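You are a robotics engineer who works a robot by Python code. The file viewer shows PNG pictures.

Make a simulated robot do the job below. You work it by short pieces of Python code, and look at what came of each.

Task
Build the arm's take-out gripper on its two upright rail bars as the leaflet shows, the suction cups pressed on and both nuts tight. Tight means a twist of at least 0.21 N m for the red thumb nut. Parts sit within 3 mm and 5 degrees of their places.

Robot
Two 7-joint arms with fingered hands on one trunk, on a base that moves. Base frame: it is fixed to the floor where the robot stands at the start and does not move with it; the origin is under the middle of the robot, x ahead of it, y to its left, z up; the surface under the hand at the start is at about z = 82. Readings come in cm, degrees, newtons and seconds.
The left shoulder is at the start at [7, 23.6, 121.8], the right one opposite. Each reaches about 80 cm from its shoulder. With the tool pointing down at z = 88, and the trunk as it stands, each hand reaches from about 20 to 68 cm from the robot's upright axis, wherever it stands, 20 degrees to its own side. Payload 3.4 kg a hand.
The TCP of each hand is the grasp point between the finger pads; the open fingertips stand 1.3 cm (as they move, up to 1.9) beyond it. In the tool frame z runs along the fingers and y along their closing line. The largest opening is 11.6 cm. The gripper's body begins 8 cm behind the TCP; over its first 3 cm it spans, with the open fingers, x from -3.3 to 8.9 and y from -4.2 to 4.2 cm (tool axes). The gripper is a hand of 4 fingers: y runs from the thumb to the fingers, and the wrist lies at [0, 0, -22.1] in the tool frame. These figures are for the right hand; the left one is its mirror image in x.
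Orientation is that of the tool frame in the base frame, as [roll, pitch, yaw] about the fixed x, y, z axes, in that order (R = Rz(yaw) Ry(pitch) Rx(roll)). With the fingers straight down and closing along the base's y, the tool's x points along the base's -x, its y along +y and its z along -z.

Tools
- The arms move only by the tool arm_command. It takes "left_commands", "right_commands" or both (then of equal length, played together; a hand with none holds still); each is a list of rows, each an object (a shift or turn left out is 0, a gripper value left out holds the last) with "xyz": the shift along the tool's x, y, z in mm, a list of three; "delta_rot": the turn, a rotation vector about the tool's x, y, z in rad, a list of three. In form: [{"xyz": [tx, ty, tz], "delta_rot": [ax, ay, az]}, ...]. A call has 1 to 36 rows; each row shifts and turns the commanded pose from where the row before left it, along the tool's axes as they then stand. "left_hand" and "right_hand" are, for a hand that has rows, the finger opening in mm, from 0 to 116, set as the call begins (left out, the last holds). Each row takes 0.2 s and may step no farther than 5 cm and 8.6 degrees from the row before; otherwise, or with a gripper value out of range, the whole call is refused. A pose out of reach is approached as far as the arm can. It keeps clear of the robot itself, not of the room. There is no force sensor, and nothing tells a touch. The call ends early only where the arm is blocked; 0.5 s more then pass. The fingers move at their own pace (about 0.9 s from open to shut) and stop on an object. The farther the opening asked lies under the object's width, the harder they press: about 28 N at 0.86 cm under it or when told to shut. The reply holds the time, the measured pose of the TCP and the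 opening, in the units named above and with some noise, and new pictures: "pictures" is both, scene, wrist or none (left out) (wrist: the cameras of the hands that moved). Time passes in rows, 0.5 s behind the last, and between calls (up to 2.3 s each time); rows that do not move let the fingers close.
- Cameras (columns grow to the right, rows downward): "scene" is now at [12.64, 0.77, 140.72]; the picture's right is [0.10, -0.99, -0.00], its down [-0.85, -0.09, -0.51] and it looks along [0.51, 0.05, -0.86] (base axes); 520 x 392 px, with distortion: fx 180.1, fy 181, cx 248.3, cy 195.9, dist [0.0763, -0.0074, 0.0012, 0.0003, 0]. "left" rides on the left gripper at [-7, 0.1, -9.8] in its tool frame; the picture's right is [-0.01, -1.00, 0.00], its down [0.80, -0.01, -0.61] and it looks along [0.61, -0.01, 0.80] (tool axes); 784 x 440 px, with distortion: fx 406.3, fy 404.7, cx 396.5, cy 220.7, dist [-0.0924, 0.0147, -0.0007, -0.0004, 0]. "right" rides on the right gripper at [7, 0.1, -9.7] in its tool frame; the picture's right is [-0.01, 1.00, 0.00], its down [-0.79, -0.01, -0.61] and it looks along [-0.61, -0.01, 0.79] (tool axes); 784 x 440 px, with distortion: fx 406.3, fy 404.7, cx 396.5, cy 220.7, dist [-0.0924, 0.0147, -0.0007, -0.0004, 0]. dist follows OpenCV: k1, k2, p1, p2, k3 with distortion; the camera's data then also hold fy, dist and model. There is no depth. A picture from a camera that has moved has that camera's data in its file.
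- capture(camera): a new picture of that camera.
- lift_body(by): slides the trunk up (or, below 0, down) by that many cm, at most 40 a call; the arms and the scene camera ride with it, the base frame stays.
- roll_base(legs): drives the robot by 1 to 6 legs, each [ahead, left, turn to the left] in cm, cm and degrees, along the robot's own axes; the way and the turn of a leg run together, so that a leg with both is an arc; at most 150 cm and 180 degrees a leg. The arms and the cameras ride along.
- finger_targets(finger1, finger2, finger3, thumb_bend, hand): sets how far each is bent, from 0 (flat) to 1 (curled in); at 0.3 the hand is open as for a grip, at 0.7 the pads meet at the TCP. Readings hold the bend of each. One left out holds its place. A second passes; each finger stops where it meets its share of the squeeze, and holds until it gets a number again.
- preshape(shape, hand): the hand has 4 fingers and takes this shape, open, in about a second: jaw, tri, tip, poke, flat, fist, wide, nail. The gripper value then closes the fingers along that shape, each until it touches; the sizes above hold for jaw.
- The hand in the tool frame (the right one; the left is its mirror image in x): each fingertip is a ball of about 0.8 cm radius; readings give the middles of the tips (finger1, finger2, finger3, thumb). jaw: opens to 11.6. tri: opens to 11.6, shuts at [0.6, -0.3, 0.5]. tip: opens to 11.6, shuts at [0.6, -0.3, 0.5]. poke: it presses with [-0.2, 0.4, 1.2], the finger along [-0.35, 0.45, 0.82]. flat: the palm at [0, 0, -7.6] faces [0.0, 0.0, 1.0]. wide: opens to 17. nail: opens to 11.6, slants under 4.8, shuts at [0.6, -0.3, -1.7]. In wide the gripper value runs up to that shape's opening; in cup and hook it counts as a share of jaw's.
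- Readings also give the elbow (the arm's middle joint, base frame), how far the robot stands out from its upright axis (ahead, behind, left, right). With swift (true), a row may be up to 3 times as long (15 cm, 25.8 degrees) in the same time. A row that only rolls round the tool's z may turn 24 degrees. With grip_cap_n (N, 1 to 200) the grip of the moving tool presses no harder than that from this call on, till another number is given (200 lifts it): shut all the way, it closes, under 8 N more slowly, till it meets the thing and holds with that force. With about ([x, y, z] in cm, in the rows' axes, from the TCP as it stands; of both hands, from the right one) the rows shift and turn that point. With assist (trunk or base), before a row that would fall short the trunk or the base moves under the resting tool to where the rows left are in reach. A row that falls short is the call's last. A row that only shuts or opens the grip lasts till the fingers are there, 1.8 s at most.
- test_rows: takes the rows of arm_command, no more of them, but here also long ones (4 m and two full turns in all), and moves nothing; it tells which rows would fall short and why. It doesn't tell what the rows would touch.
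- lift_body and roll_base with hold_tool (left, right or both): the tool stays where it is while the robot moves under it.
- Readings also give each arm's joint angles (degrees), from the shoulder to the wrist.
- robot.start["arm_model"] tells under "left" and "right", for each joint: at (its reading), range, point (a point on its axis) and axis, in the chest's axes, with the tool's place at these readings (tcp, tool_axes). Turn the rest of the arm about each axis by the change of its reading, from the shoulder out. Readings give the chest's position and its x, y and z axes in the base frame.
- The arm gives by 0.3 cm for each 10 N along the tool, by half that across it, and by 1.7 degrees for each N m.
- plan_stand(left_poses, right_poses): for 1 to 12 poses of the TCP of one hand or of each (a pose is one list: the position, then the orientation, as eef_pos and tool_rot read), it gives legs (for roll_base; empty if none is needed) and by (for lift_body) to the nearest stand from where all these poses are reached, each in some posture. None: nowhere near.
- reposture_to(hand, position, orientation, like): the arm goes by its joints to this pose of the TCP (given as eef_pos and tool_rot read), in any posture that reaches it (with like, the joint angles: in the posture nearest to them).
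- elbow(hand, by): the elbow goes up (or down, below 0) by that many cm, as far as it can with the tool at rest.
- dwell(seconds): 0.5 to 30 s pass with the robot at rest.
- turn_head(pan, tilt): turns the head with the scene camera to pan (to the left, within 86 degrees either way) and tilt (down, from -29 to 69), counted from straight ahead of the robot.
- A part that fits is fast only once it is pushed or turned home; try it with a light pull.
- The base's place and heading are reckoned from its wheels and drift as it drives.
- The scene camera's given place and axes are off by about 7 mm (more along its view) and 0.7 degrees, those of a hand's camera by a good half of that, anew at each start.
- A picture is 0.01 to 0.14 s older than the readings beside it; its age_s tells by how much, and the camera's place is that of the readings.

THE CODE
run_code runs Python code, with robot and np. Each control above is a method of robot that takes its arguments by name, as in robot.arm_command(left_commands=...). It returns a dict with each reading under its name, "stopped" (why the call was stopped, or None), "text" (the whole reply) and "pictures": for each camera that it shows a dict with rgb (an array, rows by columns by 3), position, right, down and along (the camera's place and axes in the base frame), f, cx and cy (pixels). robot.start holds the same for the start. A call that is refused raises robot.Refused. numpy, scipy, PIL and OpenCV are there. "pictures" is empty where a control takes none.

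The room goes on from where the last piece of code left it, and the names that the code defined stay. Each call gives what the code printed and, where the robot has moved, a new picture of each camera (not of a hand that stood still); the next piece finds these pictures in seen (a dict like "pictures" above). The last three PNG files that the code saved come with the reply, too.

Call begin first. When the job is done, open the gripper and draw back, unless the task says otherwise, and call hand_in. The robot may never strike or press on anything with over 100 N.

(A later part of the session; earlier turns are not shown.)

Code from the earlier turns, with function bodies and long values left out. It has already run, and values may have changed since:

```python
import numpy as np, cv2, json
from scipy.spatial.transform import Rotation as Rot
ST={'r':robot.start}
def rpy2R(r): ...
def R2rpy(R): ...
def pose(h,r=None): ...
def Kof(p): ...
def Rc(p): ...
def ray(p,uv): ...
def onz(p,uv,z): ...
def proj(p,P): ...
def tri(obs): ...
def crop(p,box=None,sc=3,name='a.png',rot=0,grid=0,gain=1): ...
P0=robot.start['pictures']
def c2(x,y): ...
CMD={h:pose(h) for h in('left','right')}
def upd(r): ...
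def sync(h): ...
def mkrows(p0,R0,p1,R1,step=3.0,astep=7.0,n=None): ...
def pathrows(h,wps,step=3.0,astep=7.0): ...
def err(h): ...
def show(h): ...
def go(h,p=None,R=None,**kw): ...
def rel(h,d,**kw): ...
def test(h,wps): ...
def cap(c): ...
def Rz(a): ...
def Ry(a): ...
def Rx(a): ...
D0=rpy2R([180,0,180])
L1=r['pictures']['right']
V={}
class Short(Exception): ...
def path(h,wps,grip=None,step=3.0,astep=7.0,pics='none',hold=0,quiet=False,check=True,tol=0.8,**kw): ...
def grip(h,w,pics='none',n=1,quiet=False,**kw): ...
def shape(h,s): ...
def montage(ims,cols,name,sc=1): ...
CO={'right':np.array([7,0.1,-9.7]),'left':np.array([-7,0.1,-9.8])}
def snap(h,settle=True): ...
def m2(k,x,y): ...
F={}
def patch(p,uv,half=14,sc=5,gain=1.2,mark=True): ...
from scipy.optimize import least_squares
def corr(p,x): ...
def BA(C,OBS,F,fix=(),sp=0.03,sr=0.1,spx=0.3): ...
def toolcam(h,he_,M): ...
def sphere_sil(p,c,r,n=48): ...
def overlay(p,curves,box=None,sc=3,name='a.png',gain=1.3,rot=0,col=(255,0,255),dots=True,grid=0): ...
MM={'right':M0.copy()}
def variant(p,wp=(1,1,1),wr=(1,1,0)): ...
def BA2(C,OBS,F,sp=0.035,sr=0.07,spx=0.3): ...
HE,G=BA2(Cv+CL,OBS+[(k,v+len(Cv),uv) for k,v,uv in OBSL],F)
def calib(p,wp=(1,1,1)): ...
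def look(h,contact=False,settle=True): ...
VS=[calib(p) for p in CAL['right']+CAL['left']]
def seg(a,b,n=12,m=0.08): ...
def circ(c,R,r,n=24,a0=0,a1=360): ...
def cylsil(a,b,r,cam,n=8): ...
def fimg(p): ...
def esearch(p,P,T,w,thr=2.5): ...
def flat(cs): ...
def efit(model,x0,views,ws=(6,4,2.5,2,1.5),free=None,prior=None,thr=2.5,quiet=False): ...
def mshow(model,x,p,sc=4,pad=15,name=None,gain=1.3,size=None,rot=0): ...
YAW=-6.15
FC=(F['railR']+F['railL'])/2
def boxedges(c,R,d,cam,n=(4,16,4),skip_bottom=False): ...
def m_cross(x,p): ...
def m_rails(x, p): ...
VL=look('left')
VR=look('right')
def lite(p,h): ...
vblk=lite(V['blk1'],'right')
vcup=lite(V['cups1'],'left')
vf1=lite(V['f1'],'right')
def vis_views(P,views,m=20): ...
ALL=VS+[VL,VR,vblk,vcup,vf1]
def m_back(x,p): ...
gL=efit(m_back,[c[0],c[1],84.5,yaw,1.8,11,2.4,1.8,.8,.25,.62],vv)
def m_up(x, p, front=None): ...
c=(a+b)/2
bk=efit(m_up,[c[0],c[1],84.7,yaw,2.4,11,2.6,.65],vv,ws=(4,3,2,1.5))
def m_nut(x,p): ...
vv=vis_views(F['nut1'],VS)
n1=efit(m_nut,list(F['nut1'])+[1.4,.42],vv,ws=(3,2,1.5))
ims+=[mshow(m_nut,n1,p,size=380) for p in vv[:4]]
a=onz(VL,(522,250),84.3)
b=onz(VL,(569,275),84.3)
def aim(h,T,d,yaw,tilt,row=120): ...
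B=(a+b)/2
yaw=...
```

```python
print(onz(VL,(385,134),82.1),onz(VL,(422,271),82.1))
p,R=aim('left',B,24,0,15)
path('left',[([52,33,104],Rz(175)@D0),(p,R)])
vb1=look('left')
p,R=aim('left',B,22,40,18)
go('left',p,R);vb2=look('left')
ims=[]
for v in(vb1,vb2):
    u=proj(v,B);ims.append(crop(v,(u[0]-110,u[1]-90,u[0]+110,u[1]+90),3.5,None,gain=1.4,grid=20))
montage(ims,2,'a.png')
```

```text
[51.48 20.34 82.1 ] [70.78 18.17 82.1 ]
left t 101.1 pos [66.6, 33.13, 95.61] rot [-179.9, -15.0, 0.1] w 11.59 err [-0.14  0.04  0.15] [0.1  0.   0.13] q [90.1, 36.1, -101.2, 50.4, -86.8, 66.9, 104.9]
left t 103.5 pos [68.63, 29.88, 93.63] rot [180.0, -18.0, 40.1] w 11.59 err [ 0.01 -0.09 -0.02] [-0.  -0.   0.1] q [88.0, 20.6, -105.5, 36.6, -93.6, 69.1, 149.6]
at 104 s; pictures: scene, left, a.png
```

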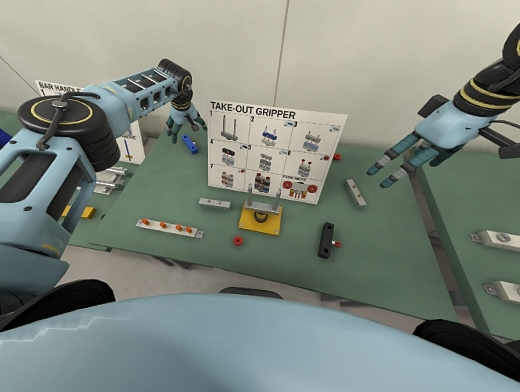

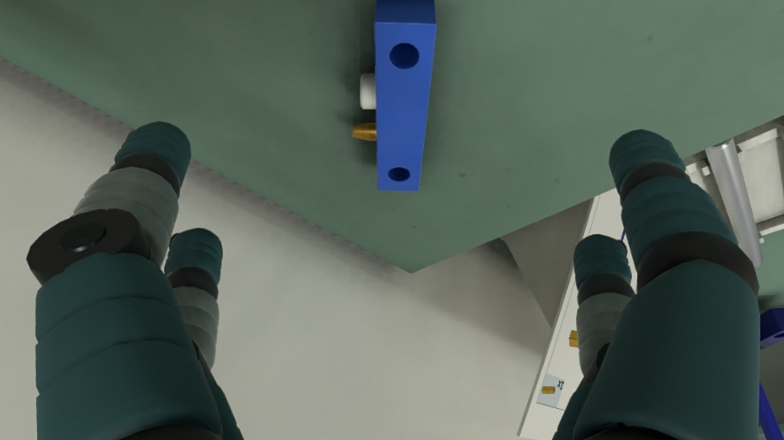

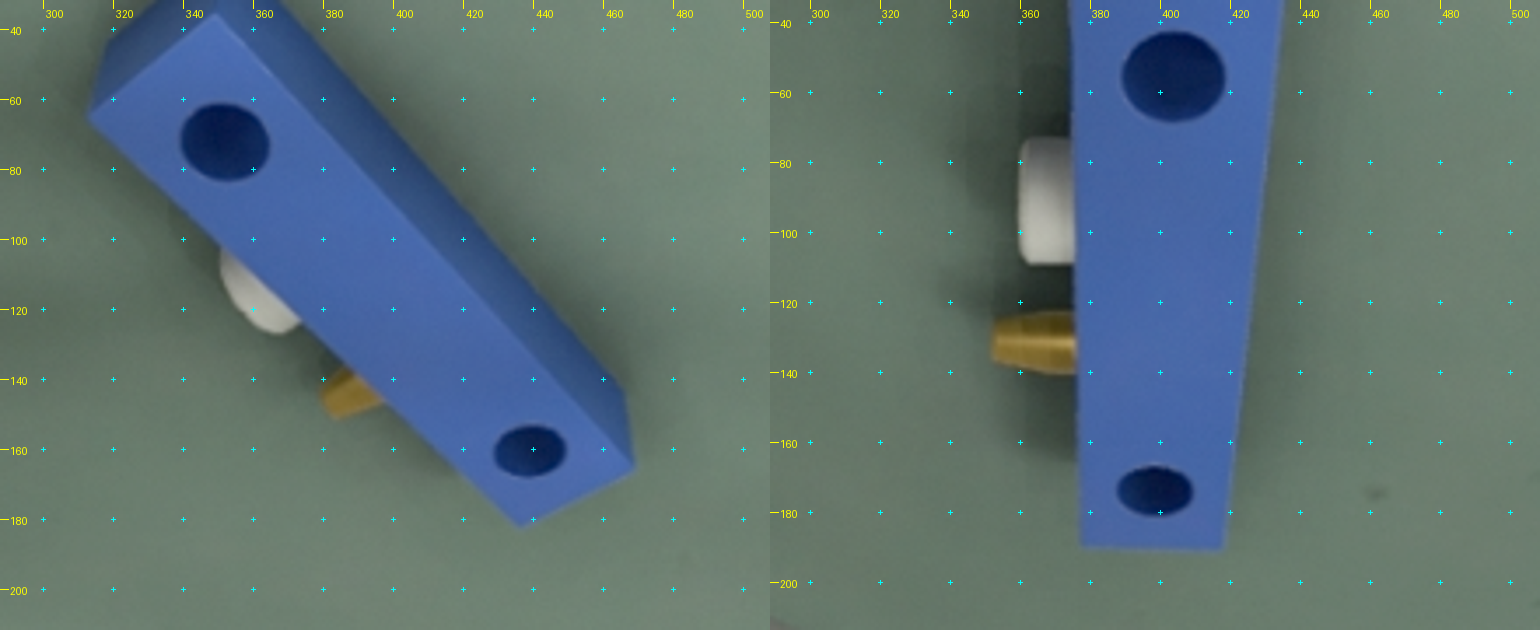

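```python
h1,e1=tri([(vb1,(352,72)),(vb2,(403.5,55.5))]);h2,e2=tri([(vb1,(439,160.5)),(vb2,(398.5,174))]);print(h1,h2,e1,e2,np.linalg.norm(h1-h2))
c=(h1+h2)/2;d=h1-h2;yaw=np.degrees(np.arctan2(-d[0],d[1]));print(yaw)
bl=efit(m_up,[c[0],c[1],c[2],yaw,2.4,11,2.3,.65],[vb1,vb2],ws=(4,3,2,1.5))
Rb=Rz(bl[3]);cb=np.array([bl[0],bl[1],bl[2]-bl[6]/2])
for n,uv in dict(gauge=(360,91),gaugeroot=(375,91),brass=(352,130.5),brassroot=(376,131)).items(): print(n,Rb.T@(onz(vb2,uv,cb[2])-cb))
print('front',Rb@[-1,0,0])
montage([mshow(m_up,bl,p,size=500,gain=1.5) for p in (vb1,vb2)],2,'a.png')
```

```text
[69.32 30.68 84.09] [75.46 35.71 84.16] [0.02 0.02] [0.02 0.02] 7.933431488868685
129.3241005649902
fit [ 72.36  33.18  84.19 129.21   2.58  11.05   2.06   0.64] n 183 med 0.18
gauge [-2.12  1.24  0.  ]
gaugeroot [-1.35  1.26  0.  ]
brass [-2.69 -1.49  0.  ]
brassroot [-1.34 -1.49  0.  ]
front [ 0.63 -0.77  0.  ]
at 104 s; pictures: a.png
```

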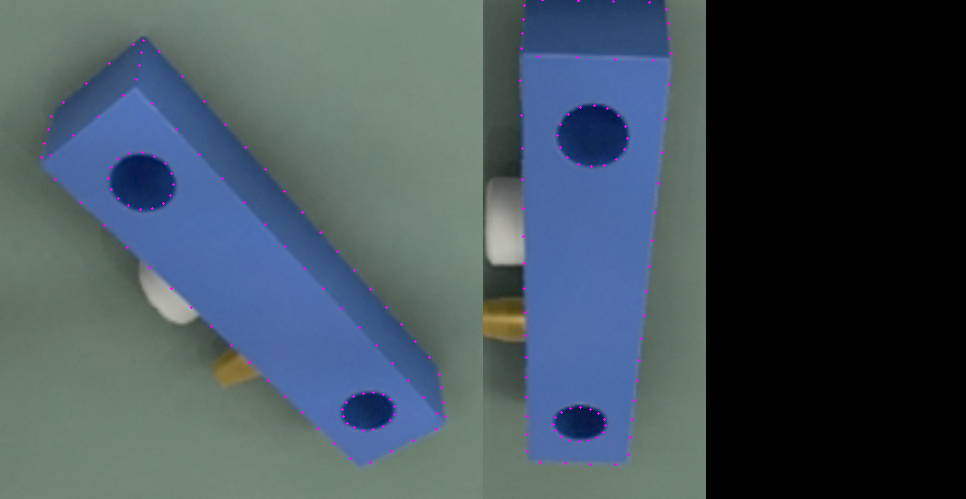

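```python
p0l=lite(P0['left'],'left')
montage([crop(p0l,(380,200,640,440),3,None,gain=1.8,grid=20),crop(VS[5],(280,200,540,440),3,None,gain=1.8,grid=20)],2,'a.png')
for uv in[(200,203),(400,225),(560,239)]: print(onz(p0l,uv,82.1))
Rg=Rz(39.2+180)@D0
print(robot.plan_stand(left_poses=[[71.2,32.2,83.8]+list(R2rpy(Rg))],right_poses=[[71,-31.7,83]+list(R2rpy(Rz(20)@D0))]))
```

```text
[26.02 49.25 82.1 ]
[22.63 21.13 82.1 ]
[20.4  -2.72 82.1 ]
{'stopped': None, 'text': 'legs: [[22.5, 0.0, 0.0]]\nby: 0.0', 'legs': [[22.5, 0.0, 0.0]], 'by': 0.0, 'pictures': {}}
at 104 s; pictures: scene, a.png
```

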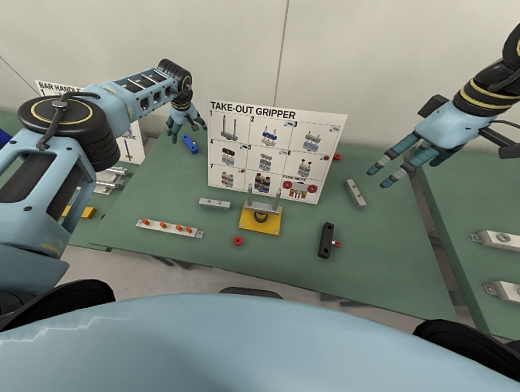

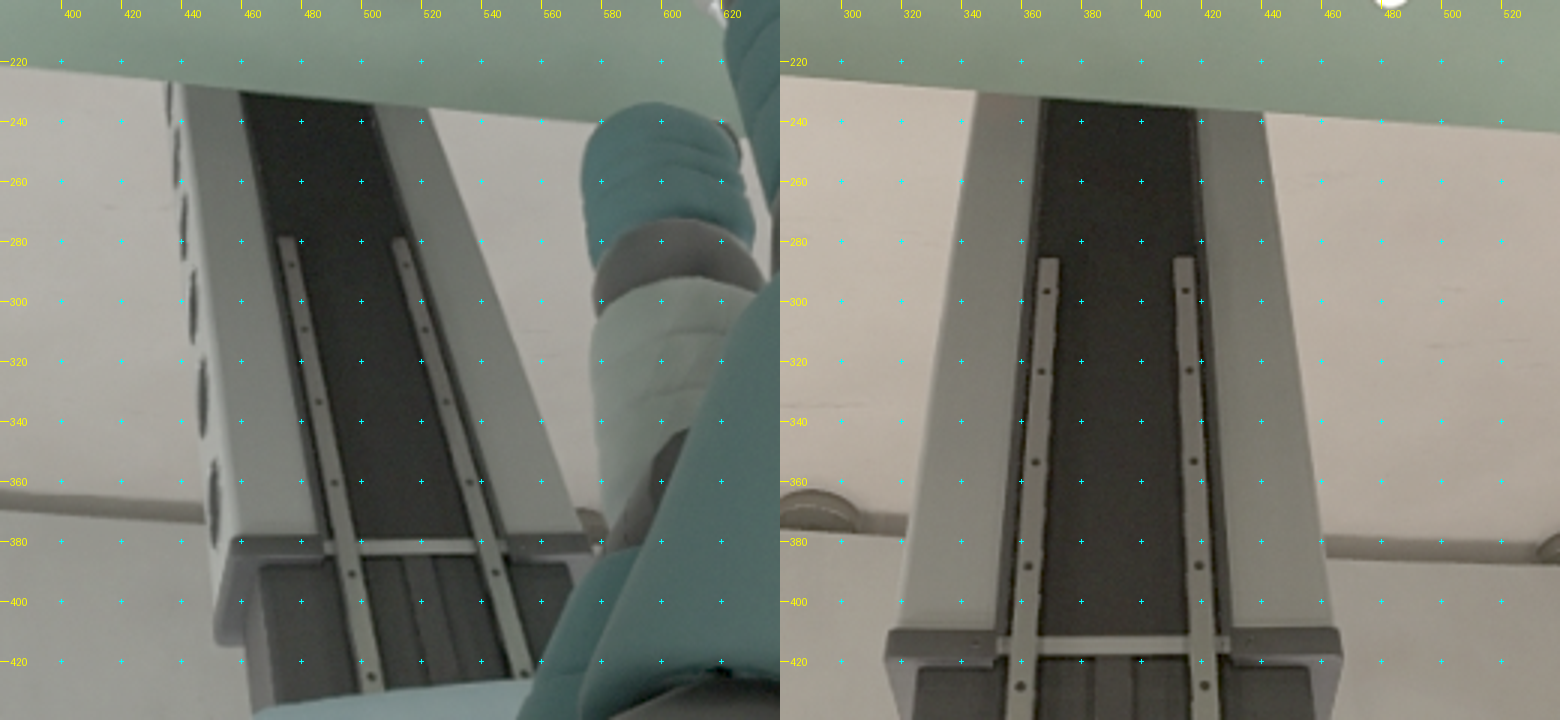

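```python
for a,b in[((477,288),(368.5,296.5)),((497,391),(362.5,388.5)),((545,390.5),(419.5,388)),((457,378.5),(315.5,409.5))]: print(tri([(p0l,a),(VS[5],b)]))
AM=robot.start['arm_model']
def fk(h,q):
    m=AM[h];R=np.eye(3);t=np.zeros(3);pts=[]
    for i in range(7):
        a=np.array(m['axis'][i]);a/=np.linalg.norm(a);o=np.array(m['point'][i]);pts.append(R@o+t)
        Ri=Rot.from_rotvec(a*np.radians(q[i]-m['at'][i])).as_matrix();t=R@(o-Ri@o)+t;R=R@Ri
    return R@np.array(m['tcp'])+t,R@np.array(m['tool_axes']).T,np.array(pts)
def ik(h,p,R,chest=None,q0=None,tries=6,margin=3):
    chest=np.array(ST['r']['chest position']) if chest is None else np.array(chest,float)
    rg=np.array(AM[h]['range'])+[margin,-margin];q0=np.array(ST['r'][h+'_joint angles'] if q0 is None else q0,float);best=None
    rng=np.random.default_rng(0)
    for k in range(tries):
        qs=np.clip(q0 if k==0 else np.r_[q0[:4]+rng.normal(0,15,4),rng.uniform(-120,120,3)],rg[:,0]+.1,rg[:,1]-.1)
        def f(q):
            a,b,_=fk(h,q);return np.r_[a+chest-p,Rot.from_matrix(b@R.T).as_rotvec()*30,(q-qs)*.0005]
        s=least_squares(f,qs,bounds=(rg[:,0],rg[:,1]),max_nfev=60);e=np.linalg.norm(s.fun[:6])
        if best is None or e<best[0]-.02: best=(e,s.x)
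        if e<.05: break
    return round(best[0],2),best[1].round(0)
r=ST['r'];print(fk('left',r['left_joint angles'])[0]+r['chest position'],r['left_eef_pos'])
for q4 in(2,10,20,30):
    q=np.array(AM['left']['at']);q[3]=q4;P=fk('left',q)[2];print(q4,np.linalg.norm(P[5]-P[1]))
```

```text
(array([-4.82,  4.25, 68.58]), array([0.02, 0.02]))
(array([-3.72,  4.13, 89.98]), array([2.5, 2.5]))
(array([-2.51, -3.67, 90.66]), array([2.51, 2.51]))
(array([-5.28, 10.71, 89.53]), array([0.05, 0.05]))
[68.43 29.85 94.2 ] [68.64, 29.87, 93.65]
2 57.802041583308366
10 57.9907955327273
20 57.8305064070059
30 57.23126531933366
at 104 s; pictures: none, as the robot has not moved
```

```python
def HR(h,heading,tilt,cam):
    """fingers lean by tilt toward heading; cam='far': camera on the heading side (on top when leaning), 'near': the other side"""
    base=D0 if (h=='right')==(cam=='near') else Rz(180)@D0
    return Rz(heading)@Ry(-tilt)@base
def PAIR(h,which): # tool-frame pinch point; 'cam' = finger1+thumb, 'off' = finger2+finger3
    return np.array([1.9*(1 if (h=='right')==(which=='cam') else -1),0,0.5])
def at(h,P,R,which): return np.array(P,float)-R@PAIR(h,which)
poses={}
R=HR('left',129.2,0,'far');poses['blue pick']=('left',at('left',[72.36,33.18,83.2],R,'cam'),R)
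R=HR('right',90,0,'near');poses['nut2 pick']=('right',np.array([71,-31.7,83.5]),R)
for n,(h,p,R) in poses.items(): print(n,ik(h,p,R,[14.3,0,122]),ik(h,p,R,[14.3,0,116]))
poses={}
for t,z in((0,105),(35,99),(35,92)):
    R=HR('left',YAW,t,'far');poses['blue %d %d'%(t,z)]=('left',at('left',[FC[0],FC[1],z],R,'cam'),R)
R=HR('left',-3.6,45,'far');poses['gL pick']=('left',at('left',[42.7,16,83.3],R,'off'),R)
for z in(105,94):
    R=HR('left',YAW,45,'near');poses['gL put %d'%z]=('left',at('left',[FC[0],FC[1],z],R,'off'),R)
R=HR('right',73.8,0,'near');poses['blk pick']=('right',np.array([33.2,-22.6,84]),HR('right',163.8,0,'near'))
poses['blk put']=('right',np.array([FC[0],FC[1],98]),HR('right',YAW+90,0,'near'))
poses['nutR']=('right',np.array([39,-5,102.]),HR('right',90,0,'near'))
for n,(h,p,R) in poses.items():
    print(n,*[ik(h,p,R,[x,0,122],tries=4) for x in(0,-10)])
```

```text
blue pick (np.float64(0.0), array([  77.,   31., -101.,   44.,  -85.,   70.,   52.])) (np.float64(0.0), array([  84.,   36., -101.,   53.,  -85.,   76.,   56.]))
nut2 pick (np.float64(0.0), array([  83.,   37., -113.,   58.,  -79.,   65.,   19.])) (np.float64(0.0), array([  91.,   41., -113.,   65.,  -79.,   70.,   22.]))
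blue 0 105 (np.float64(0.0), array([110.,  17., -99., 105., 108., -82., 169.])) (np.float64(0.0), array([ 106.,   11., -101.,   80.,  107.,  -85.,  151.]))
blue 35 99 (np.float64(0.0), array([  9.,  -5., -52., 129., 158., 112., -56.])) (np.float64(0.0), array([ 69.,  21., -81., 112.,  37., -93., 169.]))
blue 35 92 (np.float64(0.0), array([  43.,   20.,  -80.,  124.,   12., -102.,  169.])) (np.float64(0.0), array([ 60.,  21., -84., 108.,  28., -86., 169.]))
gL pick (np.float64(0.0), array([ 30.,  55., -74., 127.,  -1., -68., 169.])) (np.float64(0.0), array([ 53.,  48., -86., 108.,  12., -59., 169.]))
gL put 105 (np.float64(0.0), array([ 124.,    8., -114.,  135.,   62.,  -76.,   37.])) (np.float64(0.0), array([  69.,   21.,  -77.,  119., -150.,   98.,  169.]))
gL put 94 (np.float64(0.0), array([  93.,    9., -120.,  128.,   34.,  -89.,   35.])) (np.float64(0.0), array([  99.,   11., -123.,  113.,   38.,  -70.,   26.]))
blk pick (np.float64(0.0), array([ 101.,   58., -136.,  127., -109.,   58.,   -2.])) (np.float64(0.0), array([  94.,   49., -125.,  105.,  -95.,   59.,  -17.]))
blk put (np.float64(0.0), array([ 103.,   19., -106.,  105.,  -81.,   76.,   89.])) (np.float64(0.0), array([  99.,   12., -106.,   78.,  -78.,   78.,   70.]))
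nutR (np.float64(0.0), array([ 108.,   28., -104.,  111.,  -77.,   79.,   80.])) (np.float64(0.0), array([ 104.,   20., -105.,   85.,  -76.,   82.,   62.]))
at 104 s; pictures: none, as the robot has not moved
```

```python
NB={'left':5,'right':5}
def sync(h): CMD[h]=pose(h);NB[h]=1
def look(h,contact=False,settle=True):
    s=snap(h,settle)
    if not contact:
        q=variant(s,(1,1,0));NB[h]=min(NB[h]+1,6);g=1/NB[h]
        d=q['tp']-CMD[h][0];dr=Rot.from_matrix(q['tR']@CMD[h][1].T).as_rotvec()
        if np.linalg.norm(d)<.5: CMD[h]=(CMD[h][0]+g*d,Rot.from_rotvec(g*dr).as_matrix()@CMD[h][1])
        s['cmd']=(CMD[h][0].copy(),CMD[h][1].copy())
    return calib(s,(1,1,0) if contact else (1,1,1))
def drive(legs):
    r=upd(robot.roll_base(legs=legs));sync('left');sync('right');print('base',r['robot x, y, heading'],'chest',r['chest position']);show('left');show('right');return r
path('left',[([60,33,97],None),([55,34,97],HR('left',129.2,0,'far'))])
go('right',[52,-34,104],HR('right',90,0,'near'))
r=drive([[14,0,0]])
```

```text
left t 108.2 pos [54.99, 34.05, 97.21] rot [-179.9, -0.1, -51.0] w 11.59 err [-0.01  0.05  0.21] [-0.01 -0.14 -0.2 ] q [95.6, 52.4, -103.8, 76.9, -84.5, 81.3, 62.7]
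right t 110.6 pos [52.2, -34.17, 103.86] rot [-179.9, -0.2, -90.0] w 11.57 err [ 0.2  -0.17 -0.14] [-0.2 -0.1  0. ] q [111.8, 57.0, -113.1, 86.3, -78.4, 86.1, 26.5]
base [13.85, 0.05, 0.3] chest [14.78, -0.13, 122.3]
left t 112.6 pos [69.26, 34.1, 96.92] rot [-179.9, -0.2, -50.7] w 11.59 err [0. 0. 0.] [0. 0. 0.] q [95.6, 52.4, -103.8, 76.9, -84.5, 81.3, 62.8]
right t 112.6 pos [66.68, -34.04, 103.9] rot [-179.9, -0.3, -89.9] w 11.57 err [0. 0. 0.] [0. 0. 0.] q [111.7, 56.9, -113.1, 86.2, -78.4, 86.1, 26.5]
at 113 s; pictures: scene, right, left
```

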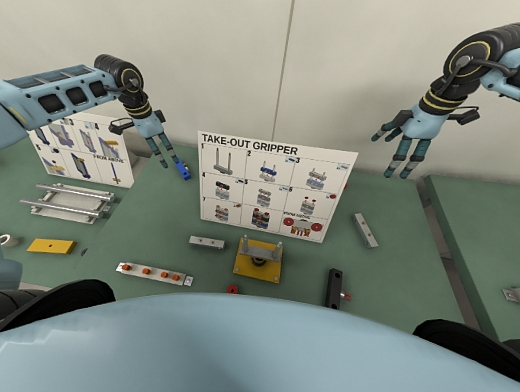

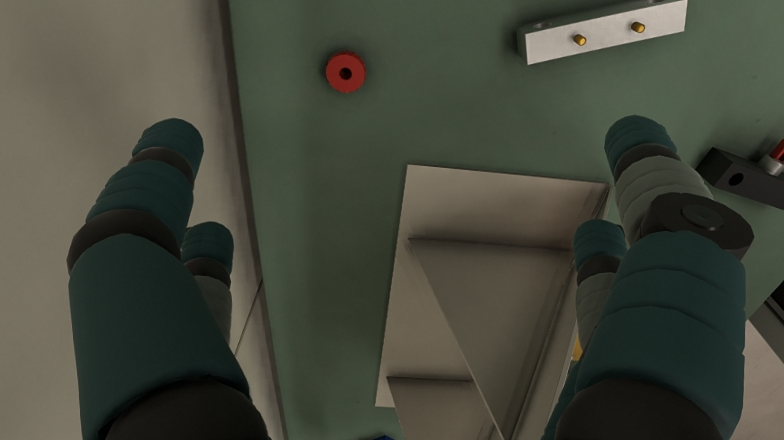

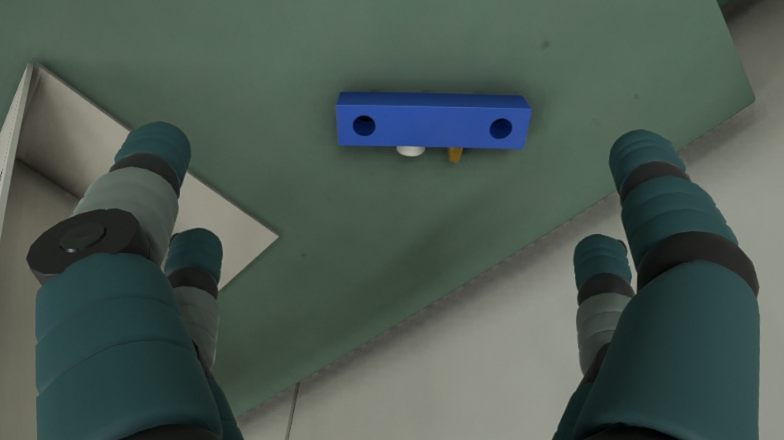

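```python
vl=look('left');vr=look('right')
print('table back edge',onz(vr,(233,20),82.1),onz(vr,(270,340),82.1),onz(vl,(400,308),82.1),onz(vl,(754,101),82.1))
a=onz(vl,(364,125),84.2);b=onz(vl,(501,128),84.2);print(a,b,np.linalg.norm(a-b))
c=(a+b)/2
bl2=efit(m_up,np.r_[c[:2],84.2,bl[3:]],[vl],free=(0,1,3))
n2=efit(m_nut,np.r_[onz(vr,(345.5,73.5),83.55),1.42,.42],[vr],ws=(3,2,1.5),free=(0,1))
shape('left','wide');grip('left',130)
Rp=HR('left',bl2[3],0,'far')
go('left',at('left',[bl2[0],bl2[1],89],Rp,'cam'),Rp)
grip('right',50)
Rn=HR('right',0,0,'near')
path('right',[([69,-33,100],HR('right',45,0,'near')),([n2[0],n2[1],90],Rn)])
vl2=look('left');vr2=look('right')
bl3=efit(m_up,bl2,[vl2],free=(0,1,2,3));n2b=efit(m_nut,n2,[vr,vr2],ws=(4,3,2,1.5),free=(0,1,2))
montage([mshow(m_up,bl3,vl2,size=600,gain=1.5),mshow(m_nut,n2b,vr2,size=300)],2,'a.png')
```

```text
table back edge [ 78.65 -35.5   82.1 ] [83.15  2.1  82.1 ] [83.18 17.76 82.1 ] [87.86 47.74 82.1 ]
[69.48 30.63 84.2 ] [75.69 35.68 84.2 ] 8.004773663323368
fit [ 72.64  33.13  84.2  129.2    2.58  11.05   2.06   0.64] n 96 med 0.15
fit [ 70.65 -31.83  83.55   1.42   0.42] n 42 med 0.12
left wide w 16.87 bend [0.0, 0.0, 0.0, 0.03] tips [[-1.92, 9.39, -1.34], [1.94, 9.42, -1.31], [1.81, -9.37, -1.18], [-1.95, -9.34, -1.27]]
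left w 12.89 bend [0.23, 0.23, 0.23, 0.31] tips [[-1.88, 7.34, 0.11], [1.8, 7.24, 0.13], [1.96, -7.3, 0.11], [-1.88, -7.27, 0.06]] err [-0.07  0.02  0.05] [ 0.08 -0.08  0.  ]
left t 117.7 pos [73.8, 31.89, 89.6] rot [-179.9, -0.2, -50.7] w 12.89 err [-0.05  0.23  0.1 ] [-0.09 -0.2   0.1 ] q [85.2, 37.0, -103.5, 54.8, -83.5, 74.1, 56.5]
right w 4.92 bend [0.53, 0.52, 0.53, 0.53] tips [[1.97, 3.27, 0.52], [-1.92, 3.29, 0.45], [-1.81, -3.28, 0.5], [1.99, -3.14, 0.51]] err [-0.01 -0.12  0.09] [-0.01 -0.04 -0.01]
right t 123.0 pos [70.61, -32.06, 89.94] rot [179.9, 0.2, 179.9] w 4.92 err [-0.04 -0.23 -0.06] [ 0.1 -0.2 -0.1] q [96.0, 43.4, -119.0, 70.1, -76.7, 68.1, 113.3]
fit [ 72.64  33.11  84.28 128.98   2.58  11.05   2.06   0.64] n 1 med 0.0
fit [ 70.56 -31.98  83.65   1.42   0.42] n 84 med 0.57
at 124 s; pictures: scene, right, left, a.png
```

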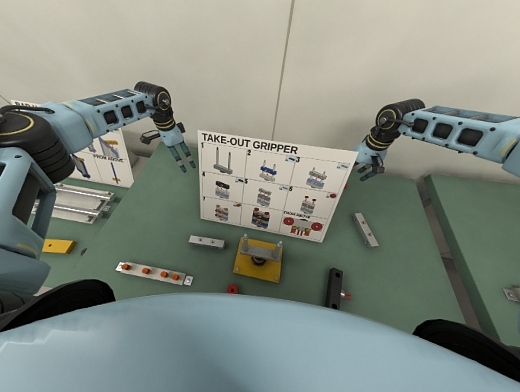

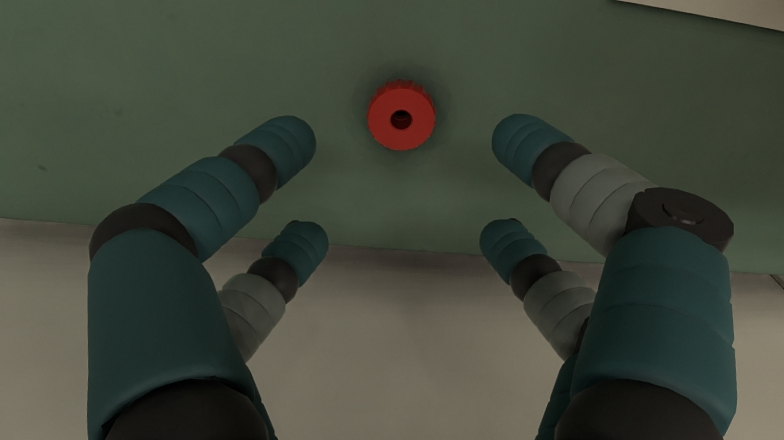

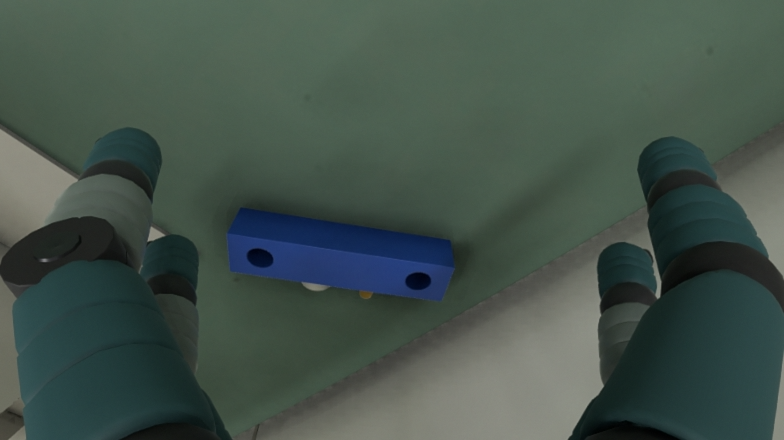

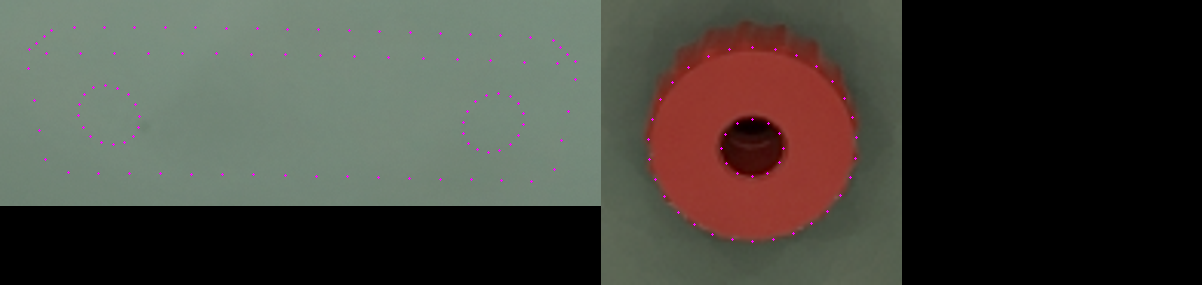

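```python
a=onz(vl2,(260,258),84.2);b=onz(vl2,(418,281),84.2);print(a,b,np.linalg.norm(a-b))
print('specks before',onz(vl,(546,45),82.1),onz(vl,(636,96),82.1),onz(vl,(303,256),82.1))
print('specks now',onz(vl2,(709,50),82.1),onz(vl2,(307,97),82.1),onz(vl2,(236,279),82.1))
print(vl2['position'],vl2['raw']['position'],ST['r']['left_eef_pos'],ST['r']['left_tool_rot'])
print(ST['r']['text'])
```

```text
[72.85 22.42 84.2 ] [79.83 26.25 84.2 ] 7.965585749621023
specks before [74.81 40.5  82.1 ] [81.54 42.42 82.1 ] [73.06 17.55 82.1 ]
specks now [81.6  42.36 82.1 ] [70.37 29.92 82.1 ] [73.08 17.79 82.1 ]
[69.31 37.13 98.69] [69.38 37.19 99.25] [73.82, 31.89, 89.56] [-179.8, -0.2, -50.7]
time_s: 124.0
left_eef_pos: [73.82, 31.89, 89.56]
left_tool_rot: [-179.8, -0.2, -50.7]
left_grip_width: 12.89
left_shape: wide
left_bend: [0.23, 0.23, 0.23, 0.31]
left_fingertips: [[-1.88, 7.34, 0.11], [1.8, 7.24, 0.13], [1.96, -7.3, 0.11], [-1.88, -7.27, 0.06]]
left_joint angles: [85.5, 37.2, -103.5, 55.2, -83.6, 74.3, 56.7]
left_elbow: [44.53, 38.14, 119.65]
right_eef_pos: [70.61, -32.06, 89.93]
right_tool_rot: [179.9, 0.2, 179.9]
right_grip_width: 4.92
right_shape: jaw
right_bend: [0.53, 0.52, 0.53, 0.53]
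right_fingertips: [[1.97, 3.27, 0.52], [-1.83, 3.36, 0.51], [-1.81, -3.28, 0.5], [1.96, -3.23, 0.46]]
right_joint angles: [96.0, 43.5, -119.0, 70.1, -76.7, 68.0, 113.3]
right_elbow: [42.97, -40.84, 122.8]
trunk travel left (down, up): [-73.0, 21.0]
robot x, y, heading: [13.85, 0.05, 0.3]
stands out: [67.8, 26.3, 44.5, 47.8]
chest position: [14.72, -0.07, 122.04]
chest axes: [[1.0, 0.003, -0.0035], [-0.003, 1.0, 0.0001], [0.0035, -0.0001, 1.0]]
head pan, tilt: [5.9, 59.0]
at 124 s; pictures: none, as the robot has not moved
```

```python
c=(a+b)/2;d=a-b;yaw=np.degrees(np.arctan2(-d[0],d[1]))
vl3=look('left')
bl3=efit(m_up,np.r_[c[:2],84.2,yaw,bl[4:]],[vl2,vl3],free=(0,1,3))
p0r=lite(P0['right'],'right');l1=lite(L1,'right')
def plane(p,u1,u2):
    o,d1=ray(p,u1);_,d2=ray(p,u2);n=np.cross(d1,d2);n/=np.linalg.norm(n);return n,n@o
pl=[plane(vl,(298,382),(288,438)),plane(vr,(260,284),(246,343)),plane(p0r,(484,212),(540,432)),plane(l1,(479,362),(488,436))]
for n,o in pl: print(n,o)
# vertical seam: intersect the rays' ground tracks
A=[];bb=[]
for p,u in[(vl,(293,410)),(vr,(253,313)),(p0r,(512,322)),(l1,(483.5,400))]:
    o,dd=ray(p,u);n=np.array([-dd[1],dd[0]]);n/=np.linalg.norm(n);A.append(n);bb.append(n@o[:2])
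s_=np.linalg.lstsq(np.array(A),np.array(bb),rcond=None)[0];print('seam',s_,np.array(A)@s_-bb)
print('edge',onz(vl2,(300,398),82.1),onz(vl2,(500,290),82.1),onz(vl2,(760,133),82.1))
```

```text
fit [ 76.32  24.37  84.2  118.8    2.58  11.05   2.06   0.64] n 192 med 0.36
[-0.9  -0.43  0.02] -73.31149017302613
[ 0.93 -0.36  0.08] 86.16289786873605
[ 0.32 -0.95 -0.01] 28.562546959881487
[ 0.11 -0.99  0.  ] 12.891407456690462
seam [84.44 -3.1 ] [-0.19 -0.24  0.09  0.1 ]
edge [83.29  8.28 82.1 ] [85.67 27.26 82.1 ] [87.26 42.38 82.1 ]
at 125 s; pictures: scene
```

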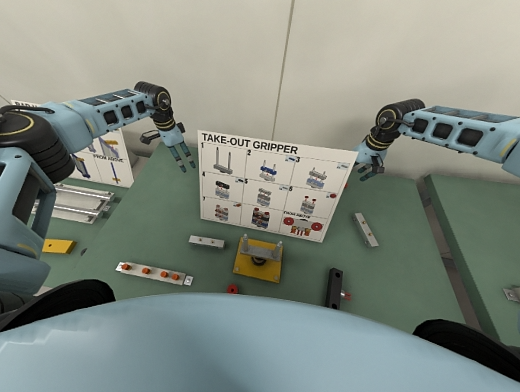

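```python
vr3=look('right')
n2c=efit(m_nut,np.r_[n2b[:2],83.58,1.42,.42],[vr3],ws=(3,2,1.5),free=(0,1))
go('right',[n2c[0],n2c[1],85.5],Rn,step=2)
vr4=look('right')
n2d=efit(m_nut,n2c,[vr4],ws=(5,3,2,1.5),free=(0,1))
go('right',[n2d[0],n2d[1],83.6],Rn,step=1,hold=1)
r=grip('right',0,grip_cap_n=10,n=2)
vr5=look('right',contact=True)
crop(vr5,(260,90,540,300),4,'a.png',gain=1.6)
```

```text
fit [ 70.59 -32.    83.58   1.42   0.42] n 42 med 0.22
right t 126.2 pos [70.65, -32.01, 85.63] rot [179.9, 0.1, 179.9] w 4.92 err [ 0.06 -0.01  0.13] [ 0.1 -0.1 -0.1] q [90.0, 40.9, -119.1, 65.6, -77.1, 63.5, 111.8]
fit [ 70.6  -31.93  83.58   1.42   0.42] n 42 med 0.44
right t 127.5 pos [70.64, -32.08, 83.66] rot [179.9, 0.1, 179.9] w 4.92 err [ 0.04 -0.15  0.06] [ 0.1 -0.1 -0.1] q [87.4, 39.7, -119.0, 63.3, -77.0, 61.7, 111.0]
right w 0.26 bend [0.74, 0.73, 0.71, 0.75] tips [[1.88, 0.16, 0.22], [-1.89, 0.3, 0.16], [-1.9, -0.78, 0.25], [1.87, -0.4, 0.2]] err [ 0.05 -0.12  0.05] [ 0.1 -0.2 -0.1]
at 131 s; pictures: scene, right, a.png
```

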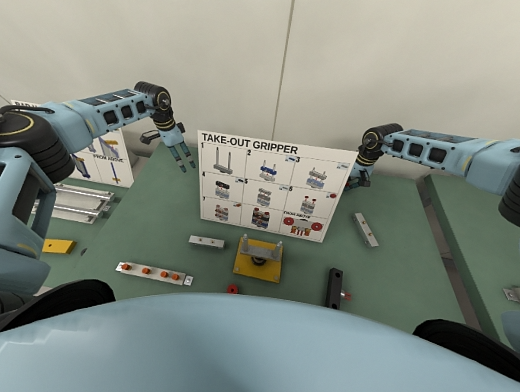

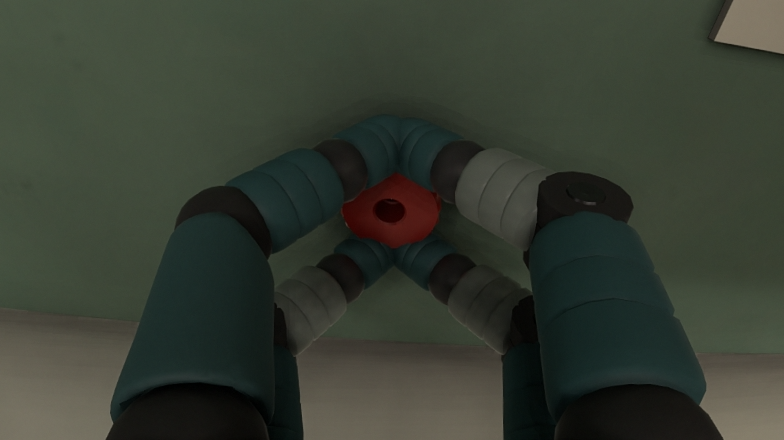

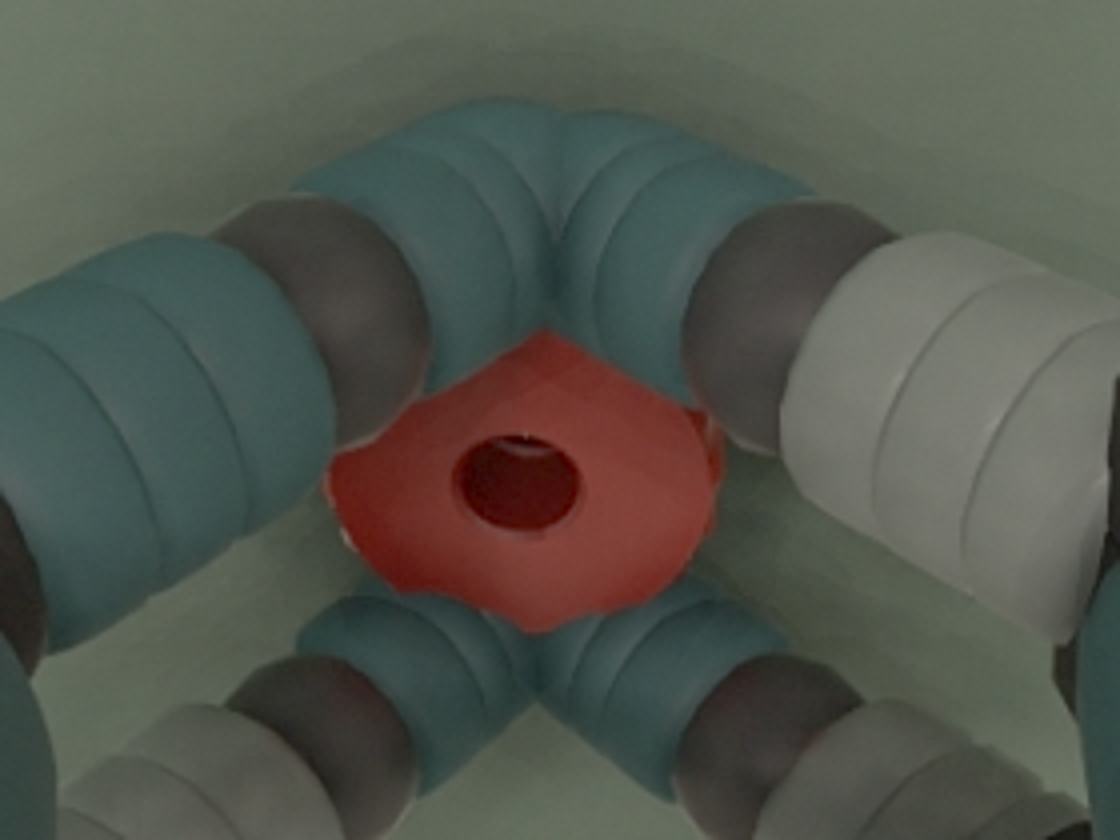

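```python
rel('right',[0,0,3],step=0.8)
vr6=look('right')
def tcam(v):
    """the same picture with the camera in the tool frame"""
    t=toolcam(v['hand'],HE[v['hand']],MM[v['hand']]);t['rgb']=v['rgb'];t['hand']=v['hand'];return t
def m_hole(x,p): return [circ(np.array(x[:3]),Rot.from_euler('xy',x[3:5],degrees=True).as_matrix(),x[5],24)+(True,)]
for v in(vr4,vr5,vr6):
    t=tcam(v)
    if v is vr4: x0=np.r_[v['tR'].T@(n2d[:3]-v['tp']),0,0,.42]
    else: x0=np.r_[onz(t,(389,210),0),0,0,.42]
    efit(m_hole,x0,[t],ws=(4,3,2,1.5),free=(0,1,2))
print(ST['r']['right_fingertips'])
```

```text
right t 131.9 pos [70.6, -31.8, 86.6] rot [179.9, 0.2, 179.9] w 0.24 err [0.   0.13 0.  ] [ 0.1 -0.2 -0.1] q [91.3, 41.8, -118.6, 67.1, -77.5, 64.7, 112.6]
fit [0.3  0.04 1.49 0.   0.   0.42] n 24 med 0.16
fit [ 0.2  -0.41 -0.38  0.    0.    0.42] n 24 med 0.21
fit [ 0.3  -0.46 -0.43  0.    0.    0.42] n 24 med 0.44
[[1.93, 0.21, 0.35], [-1.97, 0.04, 0.03], [-1.85, -0.76, 0.27], [1.98, -0.52, 0.23]]
at 132 s; pictures: scene, right
```

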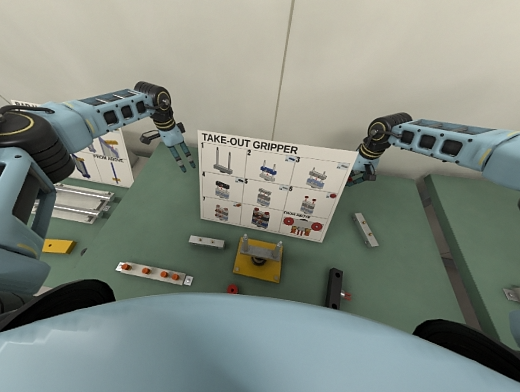

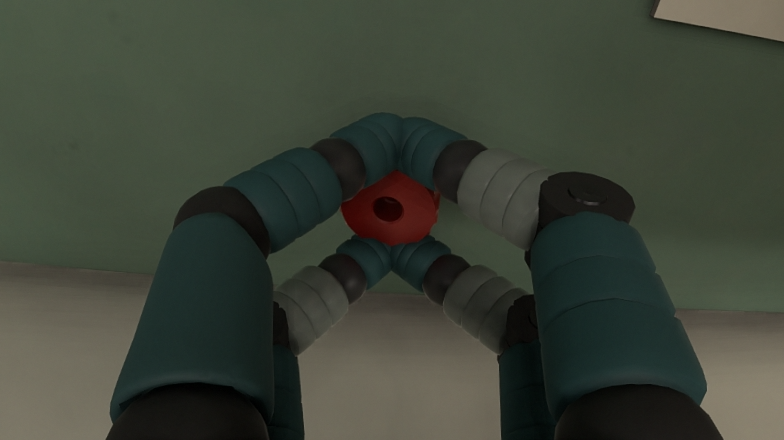

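```python
path('right',[([70,-33,96],None),([62,-38,104],None)])
def lift(by,**kw):
    r=upd(robot.lift_body(by=by,**kw));print('chest',r['chest position'])
    if 'hold_tool' not in kw: sync('left');sync('right')
    show('left');show('right');return r
lift(-7,hold_tool='both')
Rp=HR('left',bl3[3],0,'far')
go('left',at('left',[bl3[0],bl3[1],88.5],Rp,'cam'),Rp,grip=126)
vl4=look('left')
bl4=efit(m_up,bl3,[vl4],free=(0,1,3))
mshow(m_up,bl4,vl4,size=700,gain=1.5,name='a.png');print(ST['r']['left_elbow'],ST['r']['left_fingertips'])
```

```text
right t 135.4 pos [62.15, -38.04, 104.05] rot [179.9, 0.2, 179.9] w 0.22 err [ 0.15 -0.04  0.05] [ 0.08 -0.18 -0.09] q [115.5, 69.1, -114.9, 96.0, -81.4, 87.9, 115.0]
chest [14.66, -0.05, 115.66]
left t 137.3 pos [73.98, 31.85, 89.58] rot [-179.8, -0.2, -50.7] w 12.89 err [0.12 0.09 0.07] [ 0.01 -0.15  0.07] q [92.6, 39.3, -102.8, 59.0, -82.5, 81.1, 58.0]
right t 137.3 pos [62.05, -38.01, 104.22] rot [179.9, 0.2, 179.9] w 0.22 err [ 0.05 -0.01  0.22] [ 0.08 -0.18 -0.09] q [122.3, 66.9, -111.9, 92.5, -77.5, 97.3, 114.3]
left t 138.8 pos [77.14, 22.91, 88.94] rot [179.5, 0.2, -61.2] w 12.7 err [-0.1   0.21 -0.06] [-0.07  0.53  0.  ] q [89.7, 20.9, -101.0, 42.0, -81.7, 82.6, 49.2]
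fit [ 76.3   24.26  84.2  118.97   2.58  11.05   2.06   0.64] n 95 med 0.5
[47.62, 30.91, 114.81] [[-1.77, 7.19, 0.18], [1.89, 7.09, 0.3], [1.94, -7.13, 0.2], [-1.92, -7.1, 0.19]]
at 139 s; pictures: scene, right, left, a.png
```

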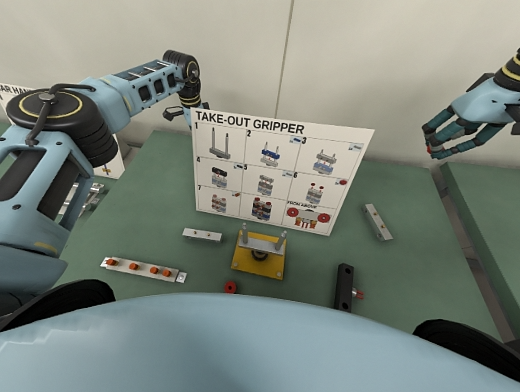

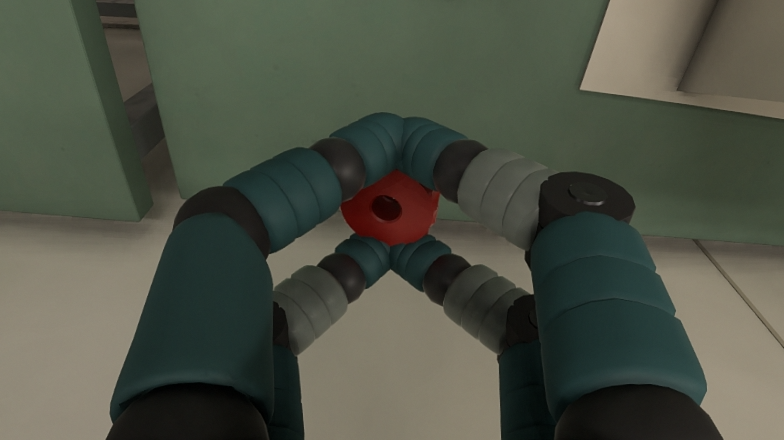

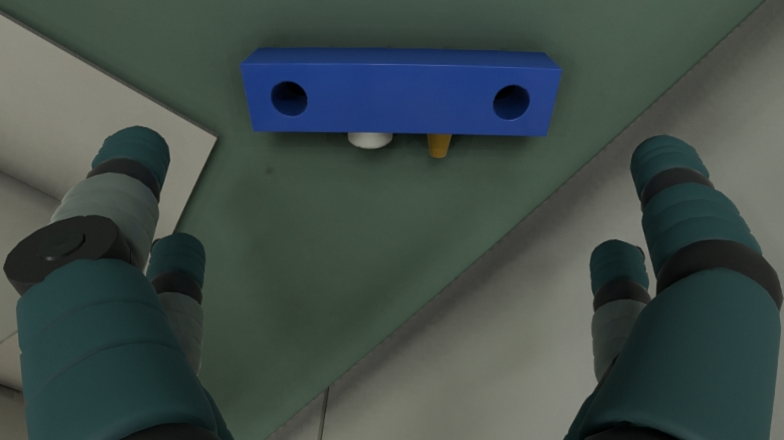

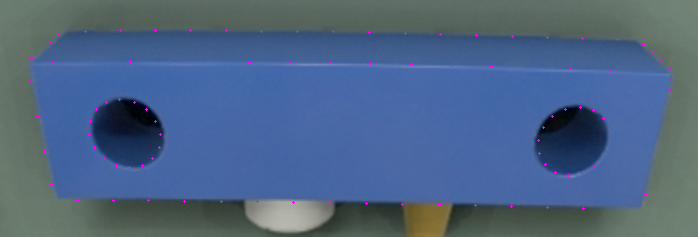

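```python
Rp=HR('left',bl4[3],0,'far')
go('left',at('left',[bl4[0],bl4[1],83.3],Rp,'cam'),Rp,step=1.2,hold=1)
vl5=look('left')
bl5=efit(m_up,bl4,[vl5],free=(0,1,2,3))
print('in tool',vl5['tR'].T@(bl5[:3]-[0,0,1.05]-vl5['tp']))
```

```text
left t 141.7 pos [77.22, 22.72, 83.79] rot [-179.9, -0.1, -61.1] w 12.65 err [-0.    0.12 -0.01] [-0.04 -0.14 -0.07] q [84.1, 18.2, -101.6, 37.1, -82.7, 77.3, 47.4]
fit [ 76.29  24.31  84.14 118.96   2.58  11.05   2.06   0.64] n 96 med 0.26
in tool [-1.85  0.09  0.69]
at 142 s; pictures: scene, left
```

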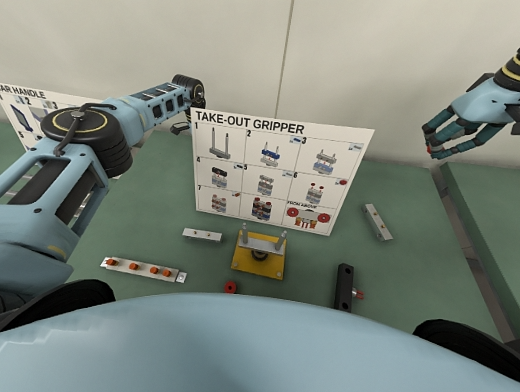

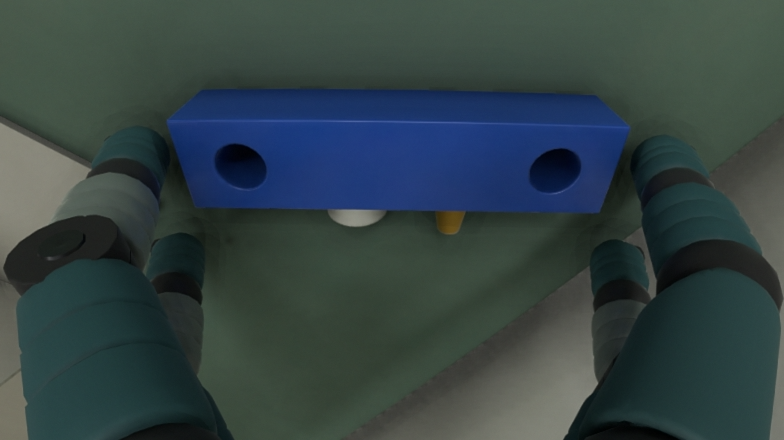

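```python
def m_blk(x,p):
    # 6-dof block: centre(3), rotvec deg(3) about x[10:13] euler base, depth,len,height,hole r
    R=Rot.from_rotvec(np.radians(x[3:6])).as_matrix()@p['R0'];c=np.array(x[:3]);cam=p['position']
    o=boxedges(c,R,x[6:9],cam)
    for sz in(-1,1):
        for s in(-1,1):
            hc=c+R@[0,4*s,sz*x[8]/2];o+=[circ(hc,R,x[9],16)+((cam-hc)@R[:,2]*sz>2,)]
    return o
def inhand(v,c0,R0,dims,ws=(8,5,3,2,1.5),name=None,free=range(6),mask=None):
    t=tcam(v);t['R0']=R0;t['mask']=mask
    x=efit(m_blk,np.r_[c0,0,0,0,dims],[t],ws=ws,free=free)
    if name: mshow(m_blk,x,t,size=900,gain=1.5,name=name)
    return x[:3],Rot.from_rotvec(np.radians(x[3:6])).as_matrix()@R0,x
BD=[2.58,11.05,2.1,.645]
r=grip('left',100,n=3)
rel('left',[0,0,3],step=0.8)
v=look('left');print(ST['r']['left_fingertips'],ST['r']['left_grip_width'])
Rh0=vl5['tR'].T@Rz(bl5[3])
ch,Rh,x=inhand(v,[-1.85,0.09,0.69],Rh0,BD,name='a.png')
```

```text
left w 10.61 bend [0.32, 0.41, 0.41, 0.33] tips [[-1.87, 6.3, 0.42], [1.9, 4.94, 0.76], [1.85, -4.98, 0.78], [-1.91, -6.2, 0.4]] err [0.04 0.13 0.05] [ 0.09  0.06 -0.15]
left t 145.4 pos [77.15, 22.63, 86.75] rot [179.9, 0.0, -61.1] w 7.47 err [-0.08 -0.   -0.05] [-0.05  0.1  -0.05] q [87.5, 20.4, -101.1, 41.4, -82.5, 80.2, 49.3]
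[[-1.97, 6.31, 0.52], [1.82, 5.09, 0.87], [1.82, -4.95, 0.74], [-1.99, -6.29, 0.49]] 10.78
fit [-1.86  0.05  0.91  0.53 -0.99 -0.12  2.58 11.05  2.1   0.65] n 95 med 0.18
at 146 s; pictures: scene, left, a.png
```

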